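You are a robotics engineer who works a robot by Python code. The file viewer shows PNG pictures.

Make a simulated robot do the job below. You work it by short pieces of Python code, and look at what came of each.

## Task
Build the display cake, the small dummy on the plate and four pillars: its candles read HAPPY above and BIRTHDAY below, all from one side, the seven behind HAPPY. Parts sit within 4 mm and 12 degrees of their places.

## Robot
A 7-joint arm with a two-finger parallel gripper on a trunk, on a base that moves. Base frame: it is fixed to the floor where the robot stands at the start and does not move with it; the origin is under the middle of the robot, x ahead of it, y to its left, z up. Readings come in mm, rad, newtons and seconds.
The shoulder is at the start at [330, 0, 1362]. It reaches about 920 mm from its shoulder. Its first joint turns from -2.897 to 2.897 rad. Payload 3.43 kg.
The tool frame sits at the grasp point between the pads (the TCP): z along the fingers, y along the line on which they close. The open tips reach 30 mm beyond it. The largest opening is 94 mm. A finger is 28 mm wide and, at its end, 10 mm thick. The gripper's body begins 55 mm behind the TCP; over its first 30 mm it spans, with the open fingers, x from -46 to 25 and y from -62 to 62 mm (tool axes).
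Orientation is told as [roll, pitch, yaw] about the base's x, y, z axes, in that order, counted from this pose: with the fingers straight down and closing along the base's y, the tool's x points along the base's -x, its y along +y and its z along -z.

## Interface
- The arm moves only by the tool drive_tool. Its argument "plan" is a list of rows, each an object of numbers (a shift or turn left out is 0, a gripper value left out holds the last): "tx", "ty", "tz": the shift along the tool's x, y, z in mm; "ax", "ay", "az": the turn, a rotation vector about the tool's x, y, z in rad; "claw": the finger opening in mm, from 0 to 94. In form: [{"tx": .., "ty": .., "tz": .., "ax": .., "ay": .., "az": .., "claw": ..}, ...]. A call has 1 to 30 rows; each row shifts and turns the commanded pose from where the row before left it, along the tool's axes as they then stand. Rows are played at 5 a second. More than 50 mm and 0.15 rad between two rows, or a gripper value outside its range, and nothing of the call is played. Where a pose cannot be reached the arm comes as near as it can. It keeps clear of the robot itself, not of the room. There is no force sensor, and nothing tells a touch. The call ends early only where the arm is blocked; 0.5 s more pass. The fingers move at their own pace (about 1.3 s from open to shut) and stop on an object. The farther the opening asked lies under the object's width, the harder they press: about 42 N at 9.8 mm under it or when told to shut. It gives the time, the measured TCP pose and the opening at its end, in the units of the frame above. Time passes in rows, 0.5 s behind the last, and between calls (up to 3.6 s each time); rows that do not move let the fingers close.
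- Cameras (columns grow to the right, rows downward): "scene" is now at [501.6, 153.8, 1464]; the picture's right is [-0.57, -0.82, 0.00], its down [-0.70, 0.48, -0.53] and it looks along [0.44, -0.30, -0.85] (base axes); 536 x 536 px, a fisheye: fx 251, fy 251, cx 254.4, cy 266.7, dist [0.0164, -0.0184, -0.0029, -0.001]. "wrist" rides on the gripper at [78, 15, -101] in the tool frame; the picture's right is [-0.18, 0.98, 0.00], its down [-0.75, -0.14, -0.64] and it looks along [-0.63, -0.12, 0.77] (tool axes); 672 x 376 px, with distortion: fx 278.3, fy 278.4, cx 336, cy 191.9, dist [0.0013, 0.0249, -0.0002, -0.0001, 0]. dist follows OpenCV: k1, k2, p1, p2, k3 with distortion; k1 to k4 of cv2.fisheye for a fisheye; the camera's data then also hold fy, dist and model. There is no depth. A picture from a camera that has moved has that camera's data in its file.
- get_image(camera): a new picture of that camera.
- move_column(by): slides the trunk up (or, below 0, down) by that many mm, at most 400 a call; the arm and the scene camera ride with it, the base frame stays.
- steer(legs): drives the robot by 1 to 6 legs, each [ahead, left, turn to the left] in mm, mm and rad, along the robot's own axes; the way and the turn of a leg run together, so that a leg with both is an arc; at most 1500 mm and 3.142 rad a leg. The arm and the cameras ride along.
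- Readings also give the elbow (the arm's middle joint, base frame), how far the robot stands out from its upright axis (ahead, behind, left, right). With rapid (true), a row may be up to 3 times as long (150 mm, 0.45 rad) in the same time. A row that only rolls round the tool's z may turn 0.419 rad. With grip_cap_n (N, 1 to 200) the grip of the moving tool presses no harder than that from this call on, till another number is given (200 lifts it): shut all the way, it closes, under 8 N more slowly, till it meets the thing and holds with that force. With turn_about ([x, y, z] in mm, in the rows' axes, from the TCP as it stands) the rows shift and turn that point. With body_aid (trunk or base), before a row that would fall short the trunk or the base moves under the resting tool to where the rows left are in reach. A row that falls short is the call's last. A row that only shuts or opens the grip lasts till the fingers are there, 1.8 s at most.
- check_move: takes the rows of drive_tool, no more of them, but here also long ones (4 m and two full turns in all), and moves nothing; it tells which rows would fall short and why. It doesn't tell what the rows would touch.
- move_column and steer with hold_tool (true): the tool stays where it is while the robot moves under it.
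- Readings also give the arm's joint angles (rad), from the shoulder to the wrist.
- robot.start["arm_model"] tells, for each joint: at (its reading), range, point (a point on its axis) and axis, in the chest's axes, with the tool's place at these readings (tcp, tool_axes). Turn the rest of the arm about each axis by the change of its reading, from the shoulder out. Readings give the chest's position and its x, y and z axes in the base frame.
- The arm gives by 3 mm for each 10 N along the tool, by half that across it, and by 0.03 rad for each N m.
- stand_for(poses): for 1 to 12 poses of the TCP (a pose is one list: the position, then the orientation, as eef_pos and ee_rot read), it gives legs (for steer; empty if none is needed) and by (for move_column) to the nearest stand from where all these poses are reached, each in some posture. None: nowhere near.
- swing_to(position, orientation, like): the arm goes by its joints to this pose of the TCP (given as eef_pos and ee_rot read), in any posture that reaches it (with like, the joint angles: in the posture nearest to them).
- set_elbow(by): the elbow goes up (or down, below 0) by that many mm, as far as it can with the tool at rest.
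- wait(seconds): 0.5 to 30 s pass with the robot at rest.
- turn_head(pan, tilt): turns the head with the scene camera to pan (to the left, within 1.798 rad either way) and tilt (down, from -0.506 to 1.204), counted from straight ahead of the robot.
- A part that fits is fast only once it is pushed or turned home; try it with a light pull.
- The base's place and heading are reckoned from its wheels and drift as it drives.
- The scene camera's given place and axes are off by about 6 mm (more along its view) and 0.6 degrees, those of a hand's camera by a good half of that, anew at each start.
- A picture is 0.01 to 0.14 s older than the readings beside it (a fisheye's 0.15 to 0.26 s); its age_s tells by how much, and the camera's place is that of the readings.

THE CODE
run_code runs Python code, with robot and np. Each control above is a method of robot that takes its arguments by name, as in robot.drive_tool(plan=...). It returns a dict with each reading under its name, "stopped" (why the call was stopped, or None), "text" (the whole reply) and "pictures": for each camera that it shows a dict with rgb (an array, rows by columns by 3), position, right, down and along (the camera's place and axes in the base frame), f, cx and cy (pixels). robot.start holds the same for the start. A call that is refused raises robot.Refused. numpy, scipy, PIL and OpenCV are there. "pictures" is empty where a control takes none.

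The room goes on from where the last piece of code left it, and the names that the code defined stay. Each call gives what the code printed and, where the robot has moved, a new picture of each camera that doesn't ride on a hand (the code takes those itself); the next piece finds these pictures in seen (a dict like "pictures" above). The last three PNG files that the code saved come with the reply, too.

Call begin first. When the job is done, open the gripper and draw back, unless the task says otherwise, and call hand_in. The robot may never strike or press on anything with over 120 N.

Request:
begin()

```text
The code runs in /workdir/runs/start0.
time_s: 0.0
eef_pos: [572.9, -329.3, 1286.2]
ee_rot: [0.0, 0.0, 0.001]
width: 93.9
joint angles: [1.89, 1.611, -1.176, 2.255, 1.861, -1.847, 0.412]
elbow: [245.8, -361.5, 1391.9]
trunk travel left (down, up): [-557.0, 53.0]
robot x, y, heading: [-2.7, -2.5, 0.003]
stands out: [621.0, 450.0, 290.0, 434.0]
chest position: [328.9, -0.5, 1361.8]
chest axes: [[1.0, 0.0, -0.0001], [0.0, 1.0, 0.0001], [0.0001, -0.0001, 1.0]]
head pan, tilt: [-0.606, 1.009]
at 0 s; pictures: scene
```

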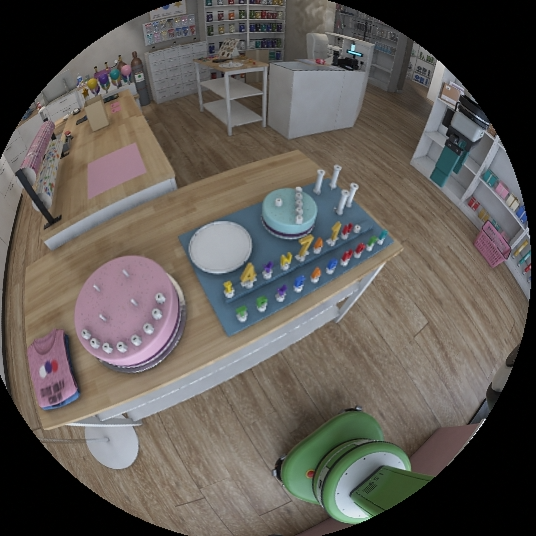

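```python
import cv2, numpy as np, time
from PIL import Image
print(robot.start.keys())
for k,v in robot.start.items():
    if k!='pictures': print(k, v)
p=robot.start['pictures']['scene']
print({k:v for k,v in p.items() if k!='rgb'})
im=p['rgb']
Image.fromarray(im[140:400,20:420]).resize((1600,1040),Image.LANCZOS).save('a.png')
print([m for m in dir(robot) if not m.startswith('_')])
```

```text
dict_keys(['stopped', 'text', 'time_s', 'eef_pos', 'ee_rot', 'width', 'joint angles', 'elbow', 'trunk travel left (down, up)', 'robot x, y, heading', 'stands out', 'chest position', 'chest axes', 'head pan, tilt', 'pictures', 'arm_model'])
stopped None
text time_s: 0.0
eef_pos: [572.9, -329.3, 1286.2]
ee_rot: [0.0, 0.0, 0.001]
width: 93.9
joint angles: [1.89, 1.611, -1.176, 2.255, 1.861, -1.847, 0.412]
elbow: [245.8, -361.5, 1391.9]
trunk travel left (down, up): [-557.0, 53.0]
robot x, y, heading: [-2.7, -2.5, 0.003]
stands out: [621.0, 450.0, 290.0, 434.0]
chest position: [328.9, -0.5, 1361.8]
chest axes: [[1.0, 0.0, -0.0001], [0.0, 1.0, 0.0001], [0.0001, -0.0001, 1.0]]
head pan, tilt: [-0.606, 1.009]
time_s 0.0
eef_pos [572.9, -329.3, 1286.2]
ee_rot [0.0, 0.0, 0.001]
width 93.9
joint angles [1.89, 1.611, -1.176, 2.255, 1.861, -1.847, 0.412]
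elbow [245.8, -361.5, 1391.9]
trunk travel left (down, up) [-557.0, 53.0]
robot x, y, heading [-2.7, -2.5, 0.003]
stands out [621.0, 450.0, 290.0, 434.0]
chest position [328.9, -0.5, 1361.8]
chest axes [[1.0, 0.0, -0.0001], [0.0, 1.0, 0.0001], [0.0001, -0.0001, 1.0]]
head pan, tilt [-0.606, 1.009]
arm_model {'at': [1.89106, 1.61076, -1.17583, 2.25531, 1.85982, -1.84691, 0.41242], 'range': [[-2.86234, 2.86234], [-1.15192, 2.16421], [-2.56563, 2.56563], [0.03491, 2.56563], [-2.86234, 2.86234], [-2.00713, 2.00713], [-3.00197, 3.00197]], 'point': [[-0.2, 0.1, 100.3], [-0.1, 0.1, 0.3], [-35.2, -105.4, 4.7], [-83.8, -362.1, 29.6], [20.7, -355.6, 68.5], [243.8, -328.4, 129.5], [243.8, -328.4, 59.5]], 'axis': [[0.0001, -0.0001, -1.0], [-0.9492, 0.3148, -0.0001], [-0.3146, -0.9484, 0.0401], [-0.3537, 0.1563, 0.9222], [0.8813, 0.386, 0.2726], [0.4011, -0.916, 0.0001], [0.0, -0.0001, -1.0]], 'slides': [False, False, False, False, False, False, False], 'tcp': [243.8, -328.4, -75.5], 'tool_axes': [[-1.0, -0.0003, 0.0], [-0.0003, 1.0, -0.0001], [0.0, -0.0001, -1.0]]}
{'position': array([ 501.6,  153.8, 1464. ]), 'right': array([-0.5689, -0.8224,  0.    ]), 'down': array([-0.6959,  0.4813, -0.533 ]), 'along': array([ 0.4384, -0.3032, -0.8461]), 'f': 251.0, 'cx': 254.4, 'cy': 266.7, 'fy': 251.0, 'dist': array([ 0.0164, -0.0184, -0.0029, -0.001 ]), 'model': 'fisheye', 'age_s': 0.205}
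['Refused', 'start']
at 0 s; pictures: a.png
```

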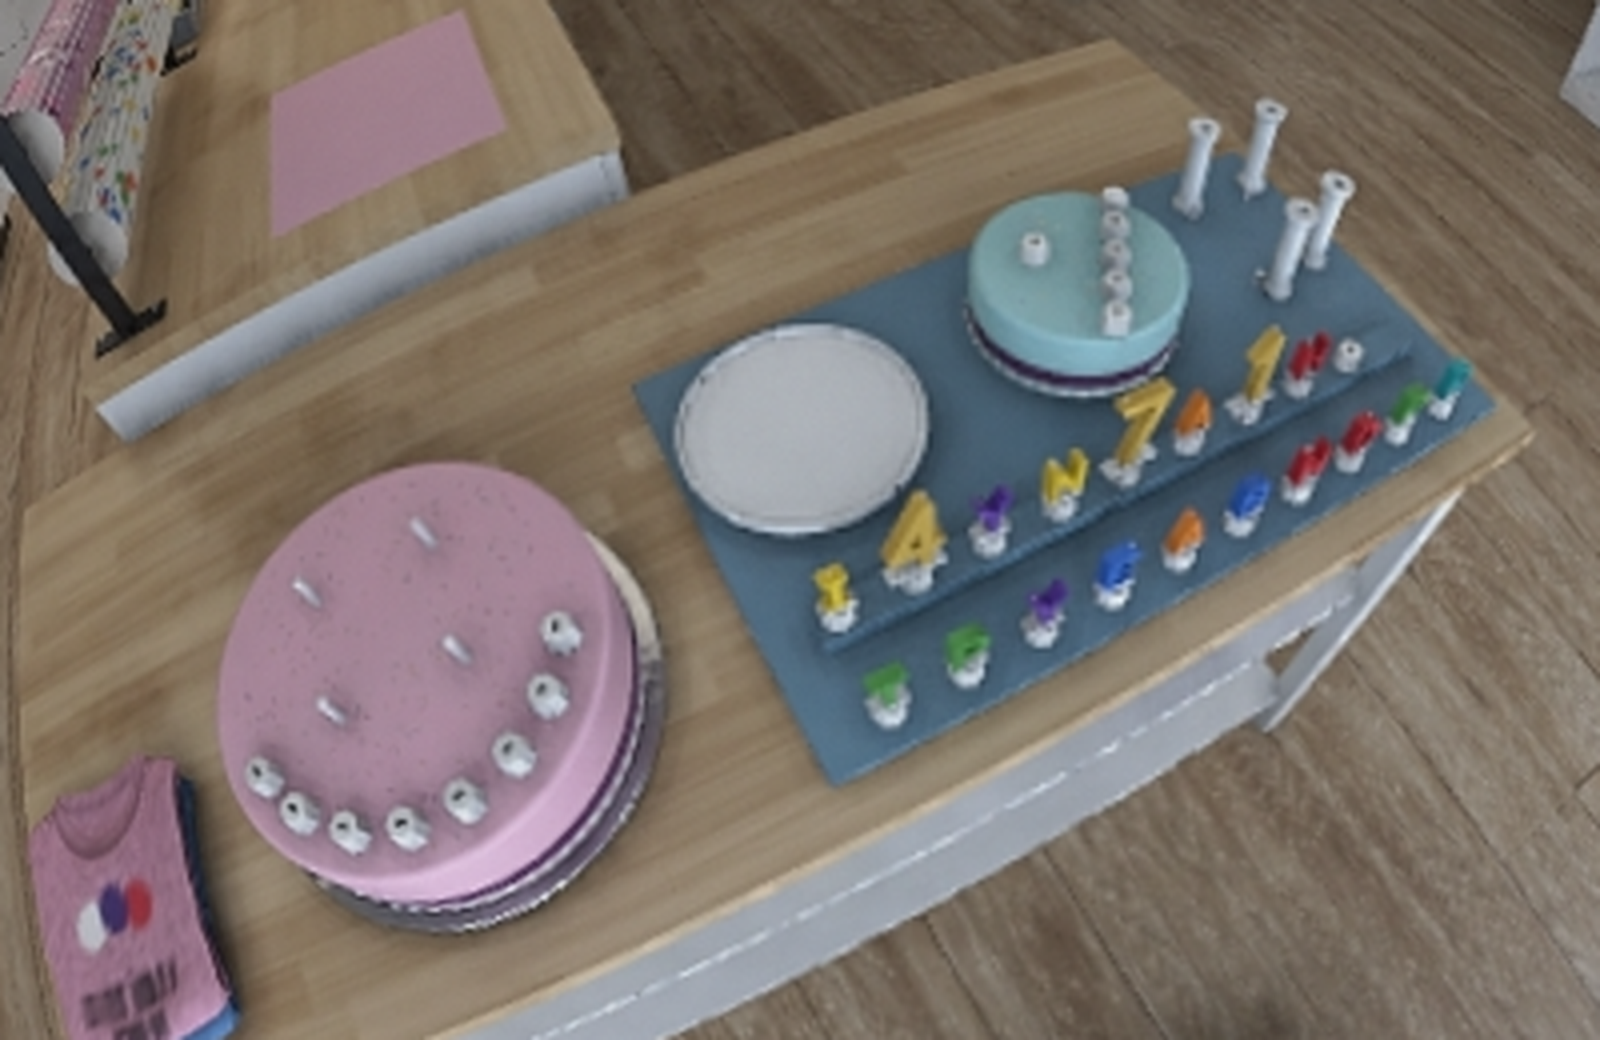

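```python
from scipy.spatial.transform import Rotation as Rot
R0=np.array([[-1,0,0],[0,1,0],[0,0,-1.]])
def rpy2R(r): return Rot.from_euler('xyz',r).as_matrix()@R0
def R2rpy(R): return Rot.from_matrix(R@R0.T).as_euler('xyz')
def ray(p,uv):
    uv=np.array(uv,float).reshape(-1,1,2)
    K=np.array([[p['f'],0,p['cx']],[0,p.get('fy',p['f']),p['cy']],[0,0,1]])
    if p.get('model')=='fisheye':
        n=cv2.fisheye.undistortPoints(uv,K,np.array(p['dist'],float))
    else:
        n=cv2.undistortPoints(uv,K,np.array(p['dist'],float))
    n=n.reshape(-1,2)
    d=n[:,:1]*p['right']+n[:,1:]*p['down']+p['along']
    return d/np.linalg.norm(d,axis=1,keepdims=True)
def onz(p,uv,z):
    d=ray(p,uv); t=(z-p['position'][2])/d[:,2]
    return p['position']+d*t[:,None]
def proj(p,X):
    X=np.array(X,float).reshape(-1,3)-p['position']
    C=np.stack([X@p['right'],X@p['down'],X@p['along']],1)
    K=np.array([[p['f'],0,p['cx']],[0,p.get('fy',p['f']),p['cy']],[0,0,1]])
    if p.get('model')=='fisheye':
        uv,_=cv2.fisheye.projectPoints(C.reshape(-1,1,3),np.zeros(3),np.zeros(3),K,np.array(p['dist'],float))
    else:
        uv,_=cv2.projectPoints(C.reshape(-1,1,3),np.zeros(3),np.zeros(3),K,np.array(p['dist'],float))
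    return uv.reshape(-1,2)
r=robot.get_image(camera='wrist')
print(r['text']); 
w0=r['pictures']['wrist']; print({k:v for k,v in w0.items() if k!='rgb'})
Image.fromarray(w0['rgb']).resize((1344,752),Image.LANCZOS).save('a.png')
s0=robot.start['pictures']['scene']
for z in (800,850,900):
  print(z,onz(s0,[[44,429],[402,249],[298,150],[178,237],[228,335],[393,242],[221,246],[131,310]],z).round())
```

```text
taken
{'position': array([ 494.8, -313.6, 1385.3]), 'right': array([ 0.1842,  0.9829, -0.0014]), 'down': array([ 0.7534, -0.1403,  0.6425]), 'along': array([ 0.6313, -0.1193, -0.7663]), 'f': 278.3, 'cx': 336.0, 'cy': 191.9, 'fy': 278.4, 'dist': array([ 0.0013,  0.0249, -0.0002, -0.0001,  0.    ]), 'model': 'radial', 'age_s': 0.019}
800 [[ 725.  811.  800.]
 [ 597. -580.  800.]
 [1288. -654.  800.]
 [1099.   66.  800.]
 [ 705.  101.  800.]
 [ 640. -573.  800.]
 [ 976.  -39.  800.]
 [ 932.  316.  800.]]
850 [[ 708.  762.  850.]
 [ 590. -525.  850.]
 [1229. -594.  850.]
 [1054.   73.  850.]
 [ 690.  105.  850.]
 [ 630. -519.  850.]
 [ 940.  -25.  850.]
 [ 899.  304.  850.]]
900 [[ 691.  712.  900.]
 [ 583. -470.  900.]
 [1169. -533.  900.]
 [1009.   79.  900.]
 [ 675.  109.  900.]
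 [ 619. -464.  900.]
 [ 904.  -10.  900.]
 [ 867.  292.  900.]]
at 0 s; pictures: a.png
```

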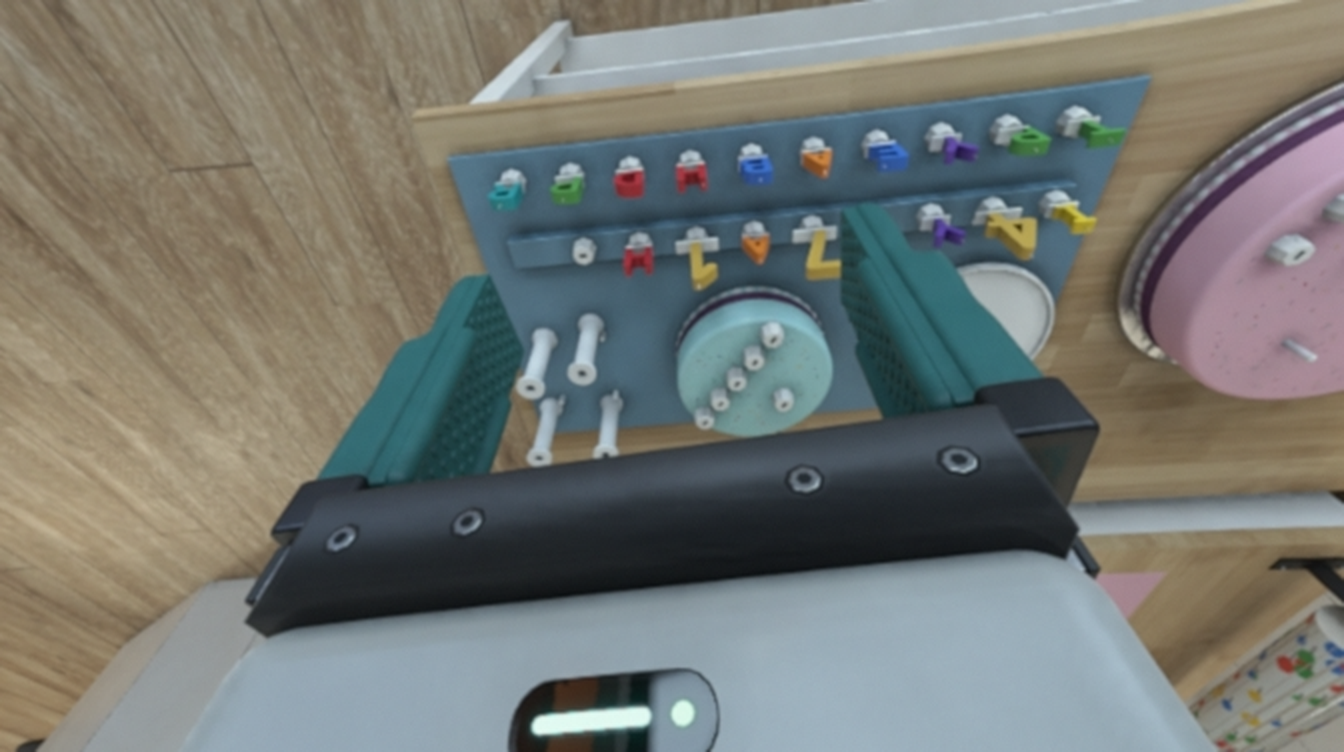

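```python
def tri(obs):
    A=np.zeros((3,3));b=np.zeros(3);L=[]
    for p,uv in obs:
        d=ray(p,uv)[0];M=np.eye(3)-np.outer(d,d);A+=M;b+=M@p['position'];L.append((M,p['position']))
    X=np.linalg.solve(A,b)
    return X,[round(float(np.linalg.norm(M@(X-c))),2) for M,c in L]
def S(u,v): return [20+(u+.5)/4-.5,140+(v+.5)/4-.5]
def W(u,v): return [(u+.5)/2-.5,(v+.5)/2-.5]
for n,a,b in [('matL',S(834,785),W(1150,76)),('matR',S(1497,405),W(449,157)),('tab',S(1533,432),W(414,112)),('pil1',S(1302,210),W(582,374)),('pil2',S(1338,183),W(531,389)),('pil3',S(1270,108),W(540,459)),('h7',S(1035,240),W(785,402)),('hH',S(1118,311),W(773,337)),('empty',S(1351,348),W(582,253)),('bigh',S(560,626),W(1299,253)),('peg',S(447,639),W(1313,357))]:
    X,e=tri([(s0,a),(w0,b)]);print(n,X.round(1),e)
```

```text
matL [700.9 101.4 792.3] [4.22, 4.22]
matR [ 637.  -568.5  811.3] [1.86, 1.86]
tab [ 595.4 -587.4  801.5] [3.01, 3.01]
pil1 [ 860.5 -484.8  906.5] [3.31, 3.31]
pil2 [ 868.9 -547.1  908. ] [2.61, 2.61]
pil3 [ 983.3 -576.6  908.3] [3.78, 3.78]
h7 [ 962.1 -264.2  891.5] [6.67, 6.67]
hH [ 864.6 -271.4  888.8] [5.42, 5.42]
empty [ 751.9 -460.9  838.9] [4.26, 4.26]
bigh [850.4 205.2 903.3] [5.96, 5.96]
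peg [942.6 276.5 891.8] [35.04, 35.04]
at 0 s; pictures: none, as the robot has not moved
```

```python
ST={'r':robot.start}
def upd(r):
    if 'eef_pos' in r: ST['r']=r
    if r.get('stopped'): print('STOPPED:',r['stopped'])
    return r
def pose():
    r=ST['r'];return np.array(r['eef_pos'],float),rpy2R(r['ee_rot'])
def status():
    r=ST['r'];print('t',r['time_s'],'pos',r['eef_pos'],'rot',r['ee_rot'],'w',r['width'],'q',r['joint angles'],'elbow',r['elbow'],'chest',r['chest position'],'base',r['robot x, y, heading'])
r=upd(robot.turn_head(pan=-1.5,tilt=0.9)); print(r['text'], r['pictures'].keys())
a=robot.get_image(camera='scene')['pictures']['scene']
r=upd(robot.turn_head(pan=-0.3,tilt=1.0))
Image.fromarray(a['rgb']).resize((1072,1072),Image.LANCZOS).save('a.png')
print(onz(s0,[[357,407],[277,470]],100))
print(robot.get_image(camera='wrist').keys())
```

```text
time_s: 1.6
eef_pos: [572.9, -329.3, 1286.2]
ee_rot: [0.0, 0.0, 0.001]
width: 93.9
joint angles: [1.892, 1.611, -1.176, 2.255, 1.861, -1.847, 0.412]
elbow: [245.8, -361.5, 1391.9]
trunk travel left (down, up): [-557.0, 53.0]
robot x, y, heading: [-2.7, -2.5, 0.003]
stands out: [621.0, 450.0, 290.0, 434.0]
chest position: [328.9, -0.5, 1361.8]
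chest axes: [[1.0, 0.0, -0.0001], [0.0, 1.0, 0.0001], [0.0001, -0.0001, 1.0]]
head pan, tilt: [-1.499, 0.901] dict_keys([])
[[ 157.90749493 -281.34565115  100.        ]
 [ 152.70688895  257.29311962  100.        ]]
dict_keys(['stopped', 'text', 'taken', 'pictures'])
at 3 s; pictures: scene, a.png
```

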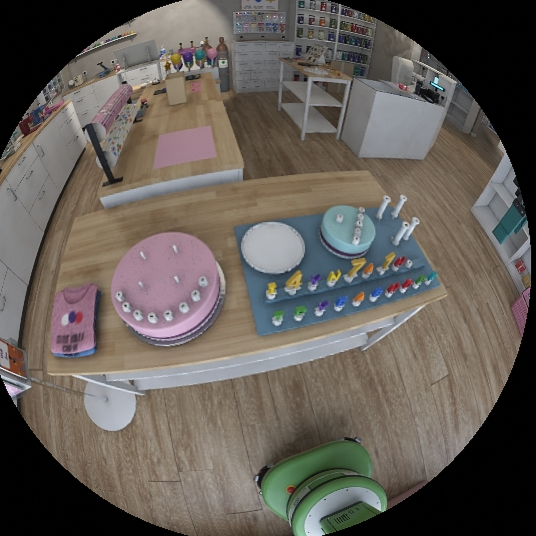

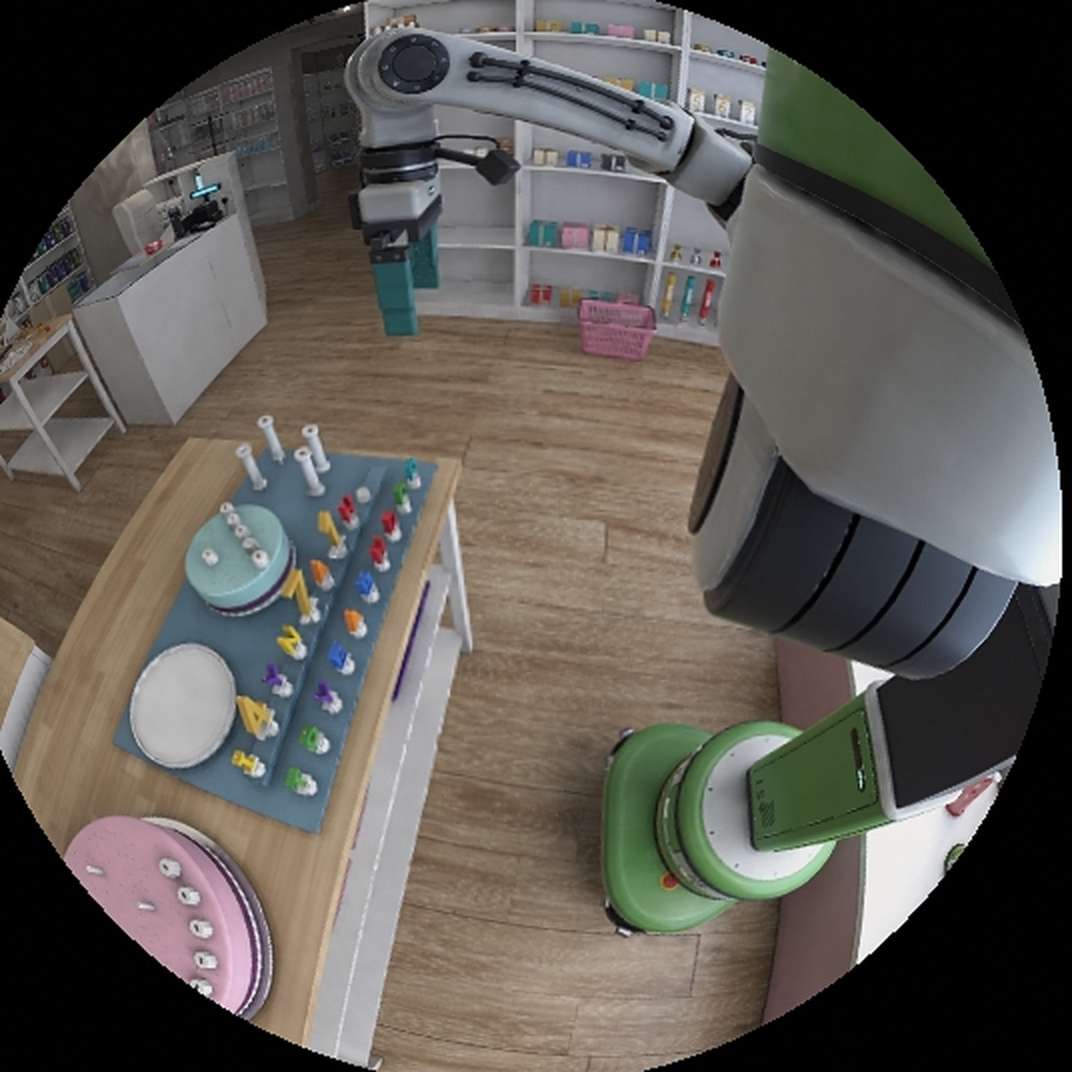

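```python
def rows_between(p0,Ra,p1,Rb,step=30,rstep=0.12,claw=None):
    rv=Rot.from_matrix(Ra.T@Rb).as_rotvec(); d=np.array(p1,float)-p0
    n=max(1,int(np.ceil(np.linalg.norm(d)/step-1e-9)),int(np.ceil(np.linalg.norm(rv)/rstep-1e-9)))
    rows=[];R=Ra.copy()
    for i in range(n):
        t=R.T@(d/n);a=rv/n
        row=dict(tx=float(t[0]),ty=float(t[1]),tz=float(t[2]),ax=float(a[0]),ay=float(a[1]),az=float(a[2]))
        if claw is not None: row['claw']=float(claw)
        rows.append(row);R=R@Rot.from_rotvec(a).as_matrix()
    return rows
def play(rows,**kw):
    for i in range(0,len(rows),30):
        r=upd(robot.drive_tool(plan=rows[i:i+30],**kw))
        if r.get('stopped'): break
    return r
def err(p1,Rb):
    p,R=pose();return (p-np.array(p1)).round(2),Rot.from_matrix(R@Rb.T).as_rotvec().round(4)
def ori(roll=0,pitch=0,yaw=0): return rpy2R(np.radians([roll,pitch,yaw]))
def goto(p1,Rb=None,step=30,rstep=0.12,claw=None,verbose=True,**kw):
    p0,Ra=pose()
    if Rb is None: Rb=Ra
    r=play(rows_between(p0,Ra,p1,Rb,step,rstep,claw),**kw)
    if verbose: print('goto',np.round(p1,1),'err',*err(p1,Rb),'w',r['width'])
    return r
def chk(p1,Rb=None):
    p0,Ra=pose()
    if Rb is None: Rb=Ra
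    return robot.check_move(plan=rows_between(p0,Ra,p1,Rb,100,0.3))['text']
PICS=[]
def snap(cam='wrist'):
    p=dict(robot.get_image(camera=cam)['pictures'][cam]);p['tp'],p['tR']=pose();p['w']=ST['r']['width'];p['q']=ST['r']['joint angles'];p['id']=len(PICS);PICS.append(p);return p
def show(p,name='a.png',s=2,box=None,flip=False):
    im=p['rgb'] if isinstance(p,dict) else p
    if box: im=im[box[1]:box[3],box[0]:box[2]]
    if flip: im=im[::-1,::-1]
    Image.fromarray(np.ascontiguousarray(im)).resize((int(im.shape[1]*s),int(im.shape[0]*s)),Image.LANCZOS).save(name)
print(chk([660,-400,1000],ori(0,-15,0)))
r=goto([660,-400,1000],ori(0,-15,0));print(r['text'],r['pictures'].keys())
p=snap();show(p,flip=True)
```

```text
every row is in reach
goto [ 660 -400 1000] err [-0.9  0.1 -2.6] [0.0058 0.0048 0.0025] w 93.9
time_s: 6.1
eef_pos: [659.1, -399.9, 997.4]
ee_rot: [0.006, -0.257, 0.001]
width: 93.9
joint angles: [1.854, 1.194, -1.752, 1.927, 1.131, -1.286, 0.117]
elbow: [271.7, -341.8, 1218.3]
joints allow a turn about the tool's z of: [3.316, -3.316]
trunk travel left (down, up): [-557.0, 53.0]
robot x, y, heading: [-2.7, -2.5, 0.003]
stands out: [689.0, 450.0, 290.0, 462.0]
chest position: [330.5, -0.4, 1362.8]
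chest axes: [[1.0, 0.0, -0.0001], [0.0, 1.0, 0.0001], [0.0001, -0.0001, 1.0]]
head pan, tilt: [-0.3, 1.0] dict_keys([])
at 6 s; pictures: scene, a.png
```

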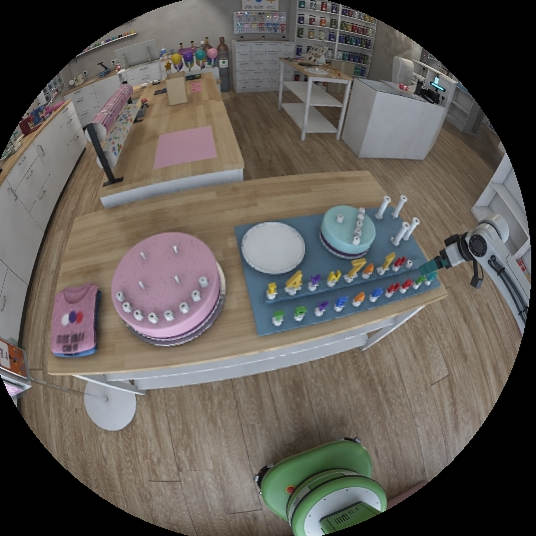

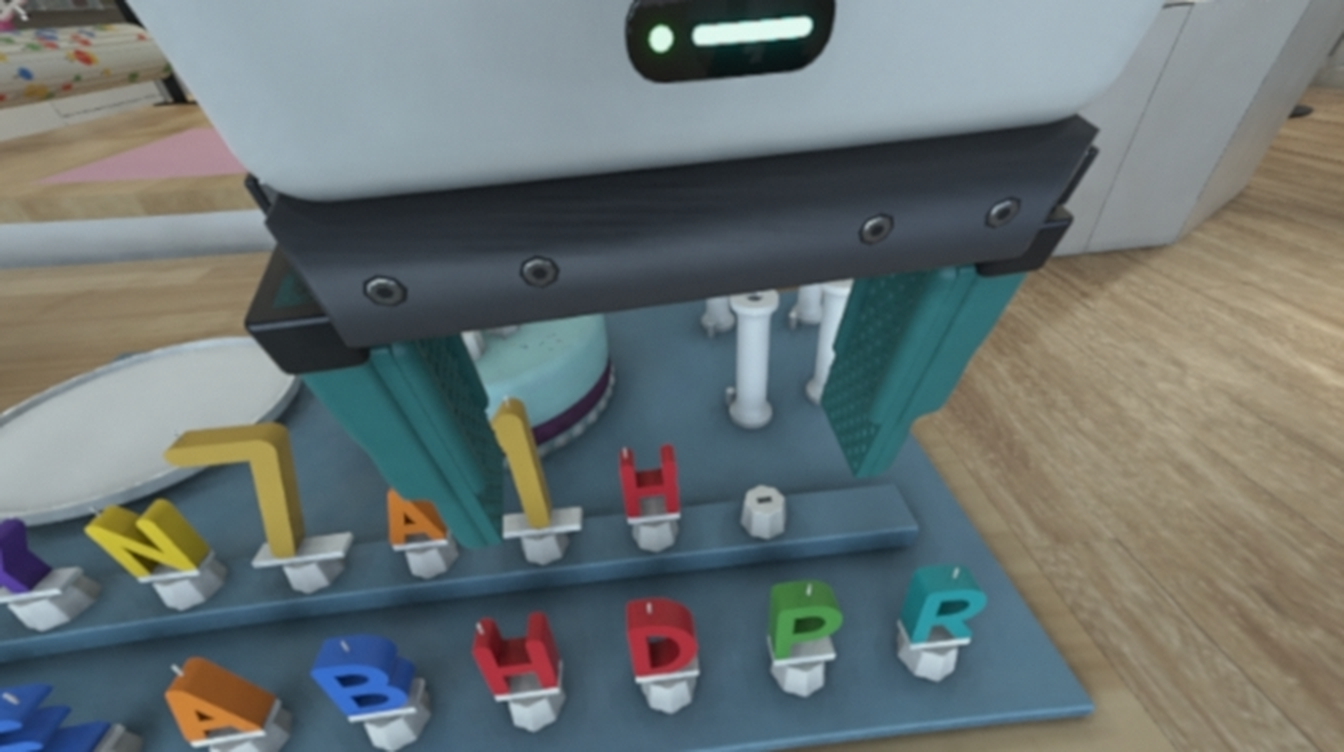

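```python
for i,(x,y) in enumerate([(660,-250),(675,-100),(690,20)]):
    goto([x,y,985],ori(0,-25,0))
    p=snap();show(p,'abc'[i]+'.png',flip=True)
status()
```

```text
goto [ 660 -250  985] err [3.4 1.3 2.6] [-0.0073  0.0013 -0.0044] w 93.9
goto [ 675 -100  985] err [-1.9 -1.4  0.2] [ 0.0009 -0.0017  0.0024] w 93.9
goto [690  20 985] err [ 0.3  0.1 -1.3] [ 0.0018 -0.0007  0.0018] w 93.9
t 10.7 pos [690.3, 20.1, 983.7] rot [0.002, -0.437, 0.001] w 93.9 q [1.518, 0.604, -2.176, 2.426, 0.171, -1.73, 0.883] elbow [369.3, -189.4, 1045.4] chest [329.1, -0.8, 1361.4] base [-2.7, -2.5, 0.003]
at 11 s; pictures: scene, a.png, b.png, c.png
```

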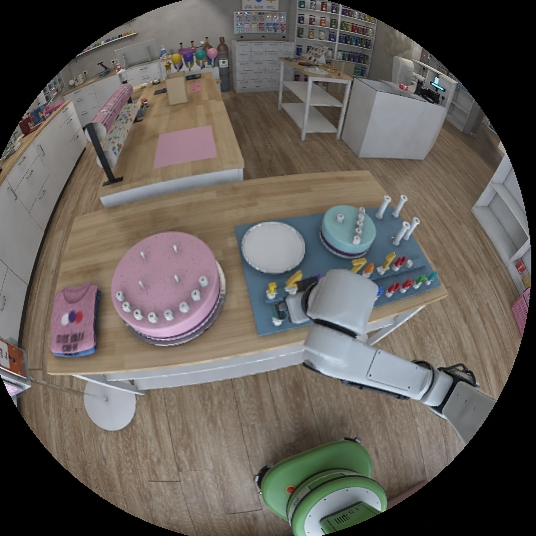

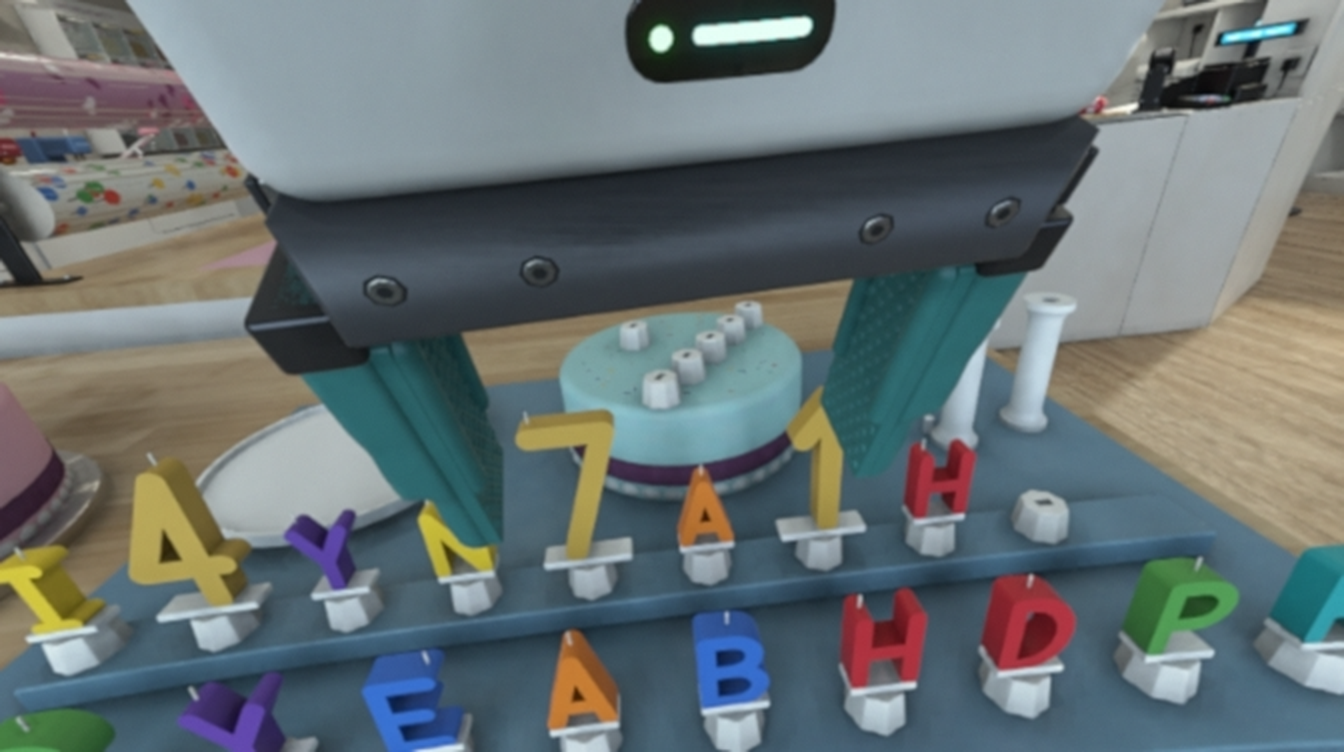

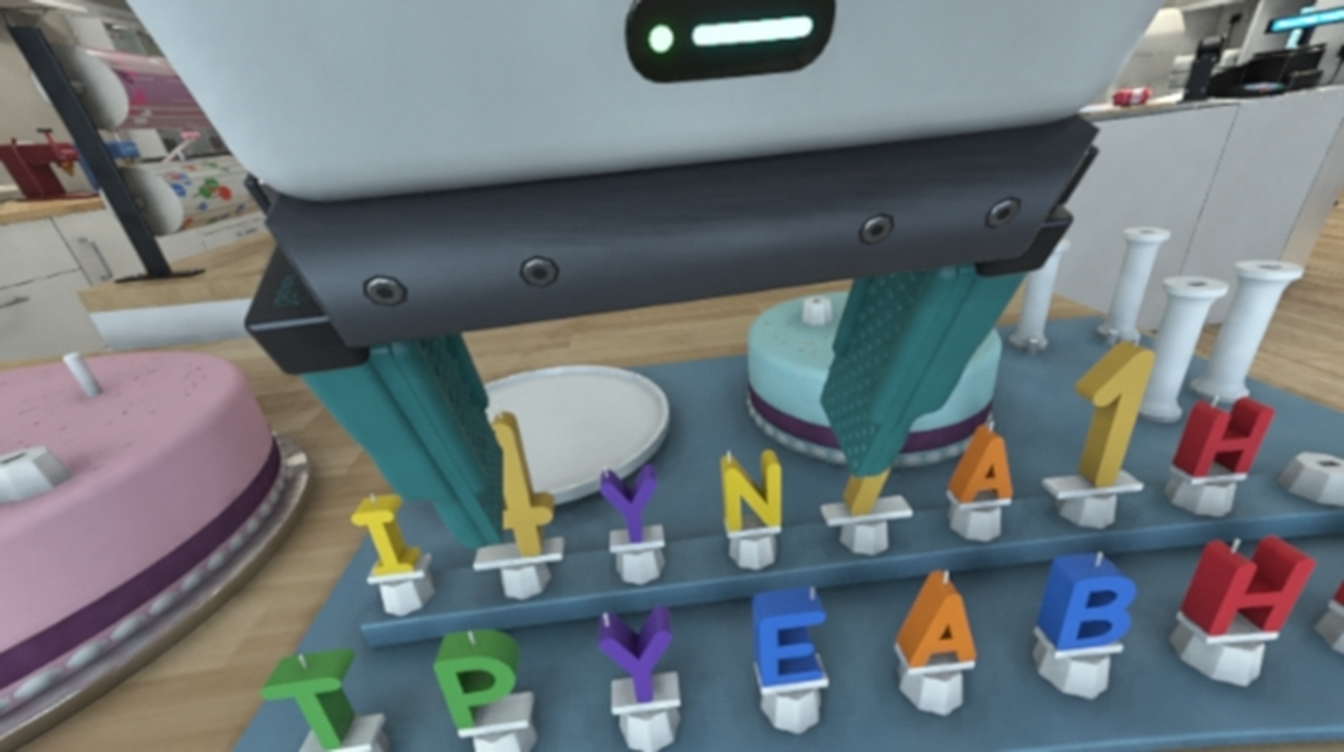

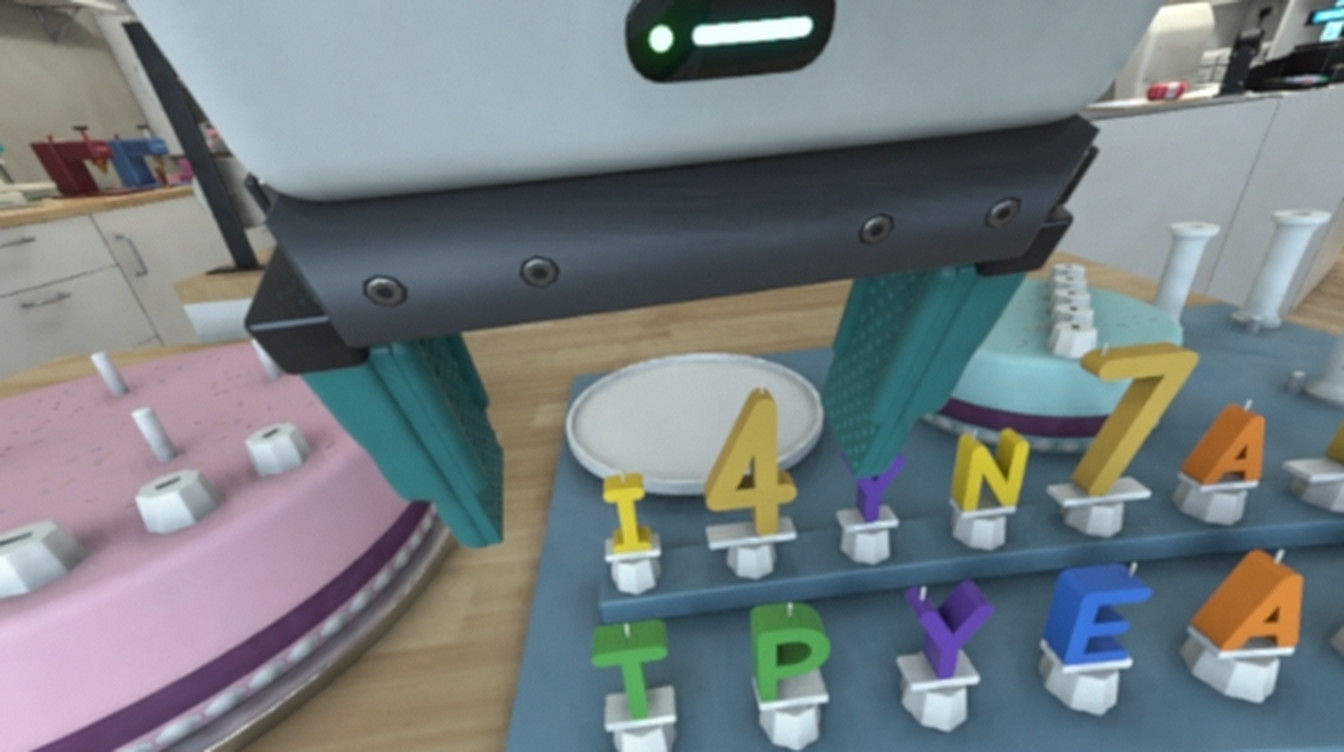

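```python
goto([720,50,1080],ori(0,-10,0))
print(chk([830,290,1050],ori(0,0,0)))
goto([830,290,1050],ori(0,0,0));p=snap();show(p,'a.png',flip=True);status()
print(chk([900,300,1050],ori(0,0,0)))
# does a call start from the commanded or the measured pose?
for i in range(4):
    r=upd(robot.drive_tool(plan=[dict(tx=0)]));print(r['eef_pos'],r['ee_rot'],r['joint angles'])
```

```text
goto [ 720   50 1080] err [ 0.8 -1.   0.7] [-0.001  -0.0065 -0.0002] w 93.9
every row is in reach
goto [ 830  290 1050] err [ 1.   1.6 -1.8] [ 0.001  0.01  -0.002] w 93.9
t 14.3 pos [831.0, 291.6, 1048.2] rot [0.001, 0.01, -0.002] w 93.9 q [0.157, 1.237, -1.506, 1.592, 1.246, -1.639, 1.417] elbow [684.6, -17.3, 1243.3] chest [330.3, -0.7, 1363.2] base [-2.7, -2.6, 0.003]
every row is in reach
[831.0, 292.0, 1048.6] [0.002, 0.008, -0.002] [0.157, 1.237, -1.506, 1.595, 1.244, -1.637, 1.417]
[831.0, 291.9, 1048.7] [0.002, 0.008, -0.002] [0.157, 1.237, -1.506, 1.595, 1.244, -1.637, 1.417]
[831.1, 291.9, 1048.7] [0.002, 0.008, -0.002] [0.159, 1.237, -1.506, 1.595, 1.244, -1.637, 1.417]
[831.1, 291.9, 1048.7] [0.002, 0.008, -0.002] [0.159, 1.237, -1.506, 1.595, 1.244, -1.637, 1.417]
at 16 s; pictures: scene, a.png
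```

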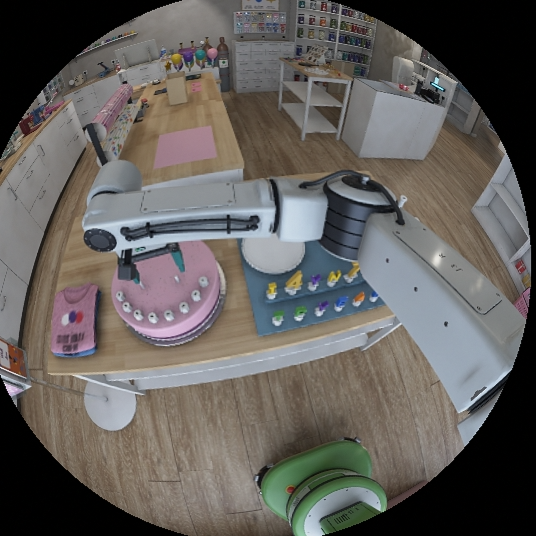

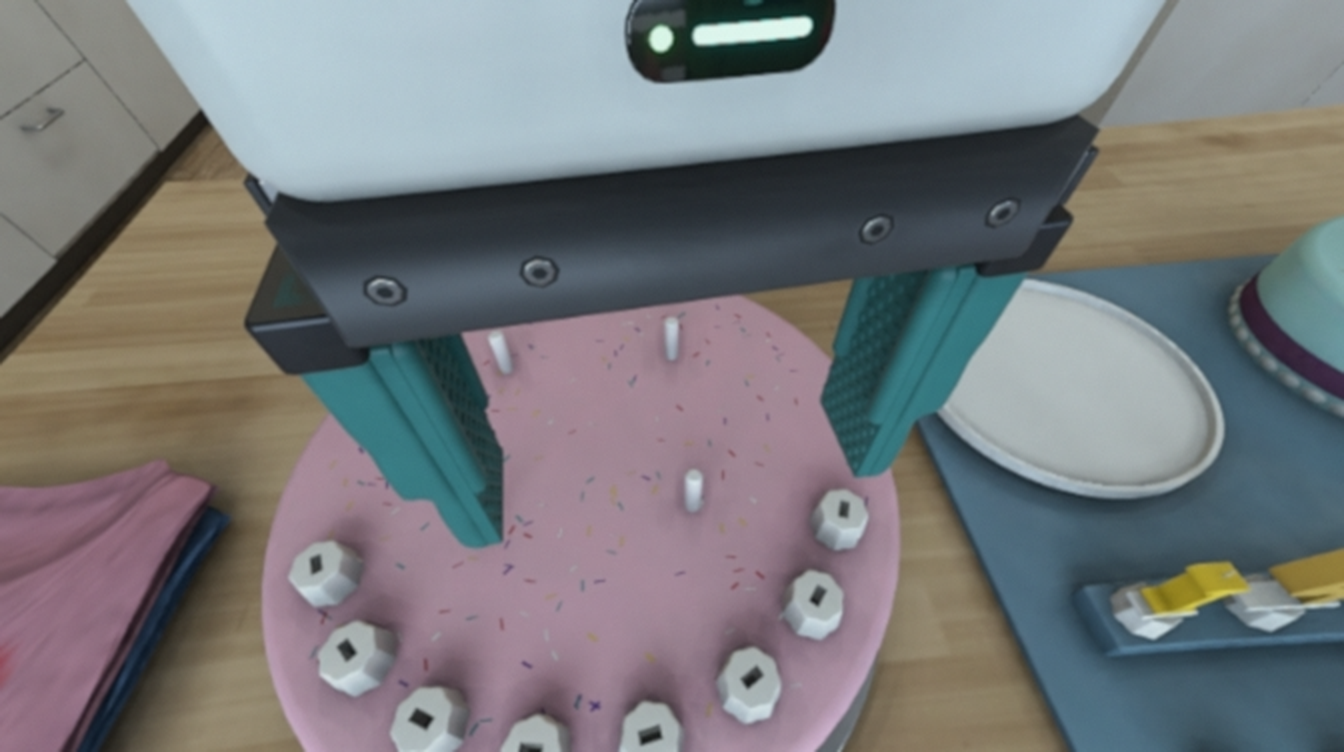

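```python
from scipy.optimize import least_squares
AM=robot.start['arm_model'];QA=np.array(AM['at']);QR=np.array(AM['range']);QP=np.array(AM['point']);QX=np.array(AM['axis']);QX/=np.linalg.norm(QX,axis=1,keepdims=True)
def fk(q,chest=None):
    R=np.eye(3);t=np.zeros(3);pts=[]
    for i in range(7):
        pts.append(R@QP[i]+t)
        Ri=Rot.from_rotvec(QX[i]*(q[i]-QA[i])).as_matrix()
        t=R@(QP[i]-Ri@QP[i])+t;R=R@Ri
    p=R@np.array(AM['tcp'])+t;Rt=R@np.array(AM['tool_axes']).T
    pts=np.array(pts)
    if chest is not None: p=p+chest;pts=pts+chest
    return p,Rt,pts
for P in PICS:
    p,Rt,pts=fk(P['q'],np.array([329.5,-0.5,1362]));print((p-P['tp']).round(1),Rot.from_matrix(Rt@P['tR'].T).as_rotvec().round(3))
for e in (0.035,1,2,2.3,2.566):
    q=QA.copy();q[3]=e;print(e,np.linalg.norm(fk(q)[2][5]-QP[1]))
for P in PICS:
    Rc=np.stack([P['right'],P['down'],P['along']],1)
    print((P['tR'].T@(P['position']-P['tp'])).round(2),(P['tR'].T@Rc).round(4).T.tolist())
```

```text
[-0.3  0.5  0.9] [-0.001 -0.    -0.001]
[-0.7  0.7  1.9] [-0.     0.    -0.001]
[-0.8  0.7  0.6] [-0.001 -0.001 -0.001]
[-0.2 -0.9  1.7] [-0.002 -0.    -0.001]
[ 0.1 -0.4 -0.5] [ 0.    -0.002 -0.002]
0.035 705.2933640712554
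1 684.2190581590667
2 498.4837682272131
2.3 416.1670403322991
2.566 335.462306512992
[  78.45   17.61 -100.65] [[-0.1863, 0.9825, 0.0007], [-0.7541, -0.1426, -0.6411], [-0.6298, -0.1199, 0.7675]]
[  79.13   15.88 -100.41] [[-0.1847, 0.9828, 0.002], [-0.7537, -0.1403, -0.6421], [-0.6308, -0.1202, 0.7666]]
[ 80.2   16.53 -98.39] [[-0.1842, 0.9829, 0.0008], [-0.753, -0.1406, -0.6429], [-0.6318, -0.1191, 0.766]]
[  78.85   15.11 -100.27] [[-0.1851, 0.9827, 0.0015], [-0.7539, -0.141, -0.6417], [-0.6304, -0.1199, 0.767]]
[ 78.01  14.54 -97.91] [[-0.1849, 0.9828, 0.0002], [-0.7521, -0.1413, -0.6437], [-0.6326, -0.1191, 0.7653]]
at 16 s; pictures: none, as the robot has not moved
```

```python
def rel(P):
    Rc=np.stack([P['right'],P['down'],P['along']],1)
    return (P['tR'].T@(P['position']-P['tp'])).round(2),Rot.from_matrix(P['tR'].T@Rc).as_rotvec().round(4)
for k in range(2):
    P=snap();print(P['position'],P['tp'],*rel(P))
for k in range(6):
    r=upd(robot.drive_tool(plan=[dict(tx=10 if k%2 else -10)]));a=(r['eef_pos'],r['ee_rot'])
    r=upd(robot.wait(seconds=1.0));P=snap();print(a,r['eef_pos'],r['ee_rot'],P['position'],*rel(P))
```

```text
[ 755.   306.9 1148.4] [ 831.1  291.9 1048.7] [ 76.93  15.05 -99.06] [-0.5055 -0.6112  1.6771]
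[ 755.   306.9 1148.4] [ 831.1  291.9 1048.7] [ 76.93  15.05 -99.06] [-0.5055 -0.6112  1.6771]
([843.4, 291.1, 1049.3], [0.002, 0.008, -0.002]) [843.3, 291.0, 1049.3] [0.002, 0.008, -0.002] [ 763.9  306.5 1149.5] [ 80.23  15.54 -99.53] [-0.5091 -0.6104  1.6767]
([830.2, 290.7, 1049.2], [0.003, 0.002, -0.002]) [829.8, 290.9, 1049.2] [0.005, 0.006, -0.004] [ 753.8  308.3 1147.9] [ 76.66  17.59 -98.16] [-0.504  -0.6111  1.6749]
([841.8, 291.6, 1049.8], [0.005, 0.006, -0.002]) [841.9, 291.3, 1049.8] [0.003, 0.005, -0.004] [ 762.6  307.3 1149.4] [ 79.86  15.98 -99.15] [-0.5052 -0.6086  1.6746]
([831.1, 290.9, 1048.5], [0.002, 0.005, -0.004]) [831.1, 291.2, 1048.7] [0.003, 0.005, -0.004] [ 751.5  307.7 1148.4] [ 80.16  16.48 -99.25] [-0.5043 -0.6061  1.6773]
([841.2, 291.9, 1048.8], [0.004, 0.006, -0.002]) [841.0, 291.7, 1048.6] [0.004, 0.006, -0.004] [ 763.1  307.4 1148.7] [ 78.56  15.79 -99.57] [-0.5042 -0.6097  1.6757]
([831.5, 292.2, 1047.4], [0.004, 0.005, -0.003]) [831.6, 292.5, 1047.5] [0.004, 0.005, -0.003] [ 753.1  308.6 1147.8] [ 79.05  16.26 -99.84] [-0.5036 -0.6106  1.6769]
at 25 s; pictures: scene
```

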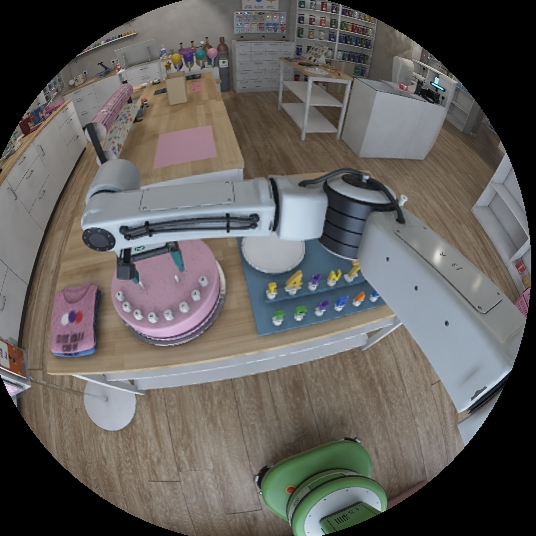

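```python
def gray(P): return cv2.cvtColor(P['rgb'],cv2.COLOR_RGB2GRAY)
def flow(A,B,pts):
    q,st,e=cv2.calcOpticalFlowPyrLK(gray(A),gray(B),np.float32(pts).reshape(-1,1,2),None,winSize=(25,25),maxLevel=3)
    return q.reshape(-1,2)-pts
pts=np.array([[(1343-u)/2,(751-v)/2] for u,v in [(844,510),(818,596),(752,679),(346,650),(316,564),(693,478),(1150,600)]])
for i in (6,8,10,12): print(i,flow(PICS[5],PICS[i],pts).round(2).tolist())
for i in (9,11): print(i,flow(PICS[7],PICS[i],pts).round(2).tolist())
print(4,flow(PICS[5],PICS[4],pts).round(2).tolist())
print(7,flow(PICS[5],PICS[7],pts).round(2).tolist())
import os;print(os.cpu_count(), cv2.__version__)
```

```text
6 [[-0.02, -0.1], [-0.01, -0.12], [-0.01, -0.09], [-0.03, -0.1], [0.01, -0.11], [0.01, -0.02], [-0.09, -0.18]]
8 [[0.15, 1.19], [0.12, 1.43], [0.08, 1.64], [-0.31, 1.58], [-0.28, 1.34], [0.03, 1.33], [0.34, 1.04]]
10 [[0.36, 0.13], [0.39, 0.24], [0.3, 0.46], [-0.29, 0.38], [-0.27, 0.17], [0.21, 0.09], [0.58, 0.02]]
12 [[-0.72, 0.21], [-0.76, 0.32], [-0.87, 0.43], [-1.24, 0.41], [-1.09, 0.24], [-0.6, 0.28], [-0.44, 0.18]]
9 [[0.15, 0.46], [0.19, 0.65], [0.13, 0.81], [-0.45, 0.8], [-0.41, 0.54], [0.09, 0.55], [0.59, 0.46]]
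11 [[-0.38, 0.45], [-0.39, 0.45], [-0.45, 0.61], [-0.76, 0.58], [-0.64, 0.35], [-0.44, -0.03], [-0.2, 0.21]]
4 [[0.49, 0.2], [0.56, 0.22], [0.63, 0.4], [0.8, 0.24], [0.89, 0.3], [0.51, 0.54], [0.67, -0.05]]
7 [[-3.89, -10.1], [-3.96, -12.27], [-3.35, -14.79], [2.69, -14.12], [2.76, -11.62], [-2.08, -9.71], [-7.2, -10.51]]
2 4.12.0
at 25 s; pictures: none, as the robot has not moved
```

```python
goto([720,150,1120],ori(0,0,0))
r=upd(robot.steer(legs=[[140,10,0]]));print(r['text'])
```

```text
goto [ 720  150 1120] err [-1.8 -0.5  1. ] [ 0.002 -0.002 -0.001] w 93.9
time_s: 29.1
eef_pos: [858.1, 163.1, 1121.3]
ee_rot: [-0.001, 0.0, 0.001]
width: 93.9
joint angles: [0.634, 1.389, -1.571, 2.304, 1.435, -1.691, 1.663]
elbow: [787.2, -173.7, 1291.2]
trunk travel left (down, up): [-553.0, 57.0]
robot x, y, heading: [143.4, 9.7, 0.005]
stands out: [764.0, 450.0, 296.0, 296.0]
chest position: [470.6, 12.4, 1358.0]
chest axes: [[1.0, 0.0039, 0.0], [-0.0039, 1.0, 0.0], [0.0, 0.0, 1.0]]
head pan, tilt: [-0.3, 1.0]
at 29 s; pictures: scene
```

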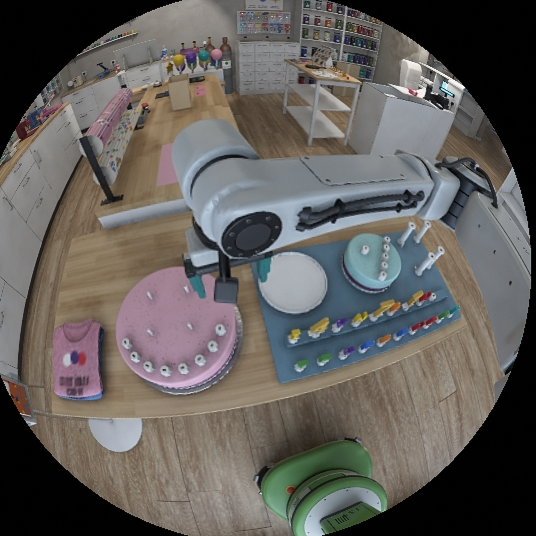

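```python
CMD={}
def resync(a=1.0):
    p,R=pose()
    if a>=1 or not CMD: CMD['p'],CMD['R']=p,R;return
    CMD['p']=CMD['p']+a*(p-CMD['p']);CMD['R']=Rot.from_rotvec(a*Rot.from_matrix(R@CMD['R'].T).as_rotvec()).as_matrix()@CMD['R']
resync()
class Short(Exception): pass
def path_rows(wps,step=30,rstep=0.12,claw=None):
    rows=[];p,R=CMD['p'],CMD['R']
    for p1,R1 in wps:
        p1=np.array(p1,float);R1=R if R1 is None else R1
        rows+=rows_between(p,R,p1,R1,step,rstep,claw);p,R=p1,R1
    return rows,p,R
def can(wps):
    rows,p,R=path_rows(wps,50,0.15)
    if len(rows)>30: rows,p,R=path_rows(wps,150,0.45)
    t=robot.check_move(plan=rows)['text'];return t.startswith('every row'),t
def mv(wps,step=30,rstep=0.12,claw=None,a=0.2,v=False,check=True,settle=0,**kw):
    if check:
        ok,t=can(wps)
        if not ok: raise Short(t)
    rows,p,R=path_rows(wps,step,rstep,claw)
    rows+=[dict(tx=0.)]*settle
    r=play(rows,**kw)
    CMD['p'],CMD['R']=p,R
    e,er=err(p,R)
    if v: print('mv',p.round(1),'err',e,er,'w',r['width'],'elbow',r['elbow'])
    if r.get('stopped') or np.linalg.norm(e)>8 or np.linalg.norm(er)>0.04:
        print(r['text']);resync();raise Short('fell short %s %s'%(e,er))
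    if a>0: resync(a)
    return r
def go(p,R=None,**kw): return mv([(p,R)],**kw)
def by(d,**kw): return mv([(CMD['p']+np.array(d,float),None)],**kw)
CAMP=np.array([78.7,15.8,-99.5])
def look(X,dist,yaw,tilt,ang=24,roll=0):
    R=ori(0,-tilt,yaw)@Rot.from_euler('x',roll,degrees=True).as_matrix();a=np.radians(ang)
    d=np.array([-np.sin(a),-0.09,np.cos(a)]);d/=np.linalg.norm(d)
    return np.array(X,float)-R@(CAMP+d*dist),R
def tiplow(p,R,w=94):
    c=np.array([[x,y,30] for x in(-14,14) for y in (-w/2-10,w/2+10)]+[[x,y,-55] for x in (-46,25) for y in (-62,62)]+[[78+x,15+y,-101+z] for x in(-22,22) for y in (-22,22) for z in (-22,22)])
    return (c@R.T+p)[:,2].min()
CAL=[]
for yaw,tilt,dist,X in [(0,0,260,(900,325,890)),(30,15,260,(900,325,890)),(60,0,240,(890,325,890)),(90,15,260,(890,325,890)),(120,0,240,(890,325,890)),(150,-10,230,(890,300,890)),(100,-20,230,(890,300,890)),(45,-15,230,(880,325,890))]:
    p,R=look(X,dist,yaw,tilt);ok,t=can([(p,R)]);print(yaw,p.round(),round(tiplow(p,R)),t)
    if ok and tiplow(p,R)>950:
        go(p,R,v=True,settle=2);CAL.append(snap())
def sheet(Ps,name='a.png',cols=2,s=1,flip=True,box=None):
    ims=[P['rgb'] if isinstance(P,dict) else P for P in Ps]
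    if box: ims=[i[box[1]:box[3],box[0]:box[2]] for i in ims]
    if flip: ims=[i[::-1,::-1] for i in ims]
    while len(ims)%cols: ims.append(np.zeros_like(ims[0]))
    show(np.vstack([np.hstack(ims[i:i+cols]) for i in range(0,len(ims),cols)]),name,s)
sheet(CAL);status()
```

```text
0 [ 873.  333. 1027.] 997 every row is in reach
mv [ 873.4  332.5 1027.1] err [-0.07 -0.41 -1.37] [-0.002 -0.     0.001] w 93.9 elbow [824.1, -9.8, 1243.0]
30 [ 843.  301. 1016.] 983 every row is in reach
mv [ 843.3  300.9 1015.5] err [ 0.65 -0.5  -0.1 ] [ 0.0049 -0.0008 -0.0016] w 93.9 elbow [814.7, -69.9, 1241.5]
60 [ 876.  312. 1009.] 979 every row is in reach
mv [ 875.8  311.8 1008.9] err [1.71 0.29 0.03] [ 0.0016  0.0048 -0.0022] w 93.9 elbow [833.9, -22.3, 1288.7]
90 [ 882.  264. 1016.] 983 every row is in reach
mv [ 882.5  263.8 1015.5] err [ 0.41  1.49 -1.1 ] [ 0.0022 -0.0029  0.0014] w 93.9 elbow [809.6, -119.4, 1286.6]
120 [ 894.  306. 1009.] 979 every row is in reach
mv [ 894.3  306.1 1008.9] err [ 0.29 -1.   -0.87] [-0.003   0.0052 -0.0004] w 93.9 elbow [842.9, -17.9, 1320.8]
150 [ 883.  298. 1001.] 969 every row is in reach
mv [ 883.4  298.2 1000.6] err [ 0.77 -0.23 -1.02] [-0.0026 -0.0025 -0.0002] w 93.9 elbow [842.9, 3.2, 1344.2]
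100 [881. 323. 998.] 965 every row is in reach
mv [881.1 322.7 998.1] err [-0.9  -1.44 -0.5 ] [-0.0003  0.0019  0.002 ] w 93.9 elbow [838.3, 75.1, 1320.6]
45 [ 887.  339. 1000.] 967 every row is in reach
mv [886.8 338.6 999.8] err [0.4  1.59 1.82] [-0.0021 -0.0047  0.0039] w 93.9 elbow [838.9, 55.7, 1300.7]
t 43.2 pos [887.2, 340.2, 1001.6] rot [-0.005, 0.26, 0.788] w 93.9 q [-0.026, 1.48, -1.838, 1.566, 1.669, -1.485, 0.801] elbow [838.9, 55.7, 1300.7] chest [471.5, 11.2, 1343.9] base [143.1, 9.7, 0.005]
at 43 s; pictures: scene, a.png
```

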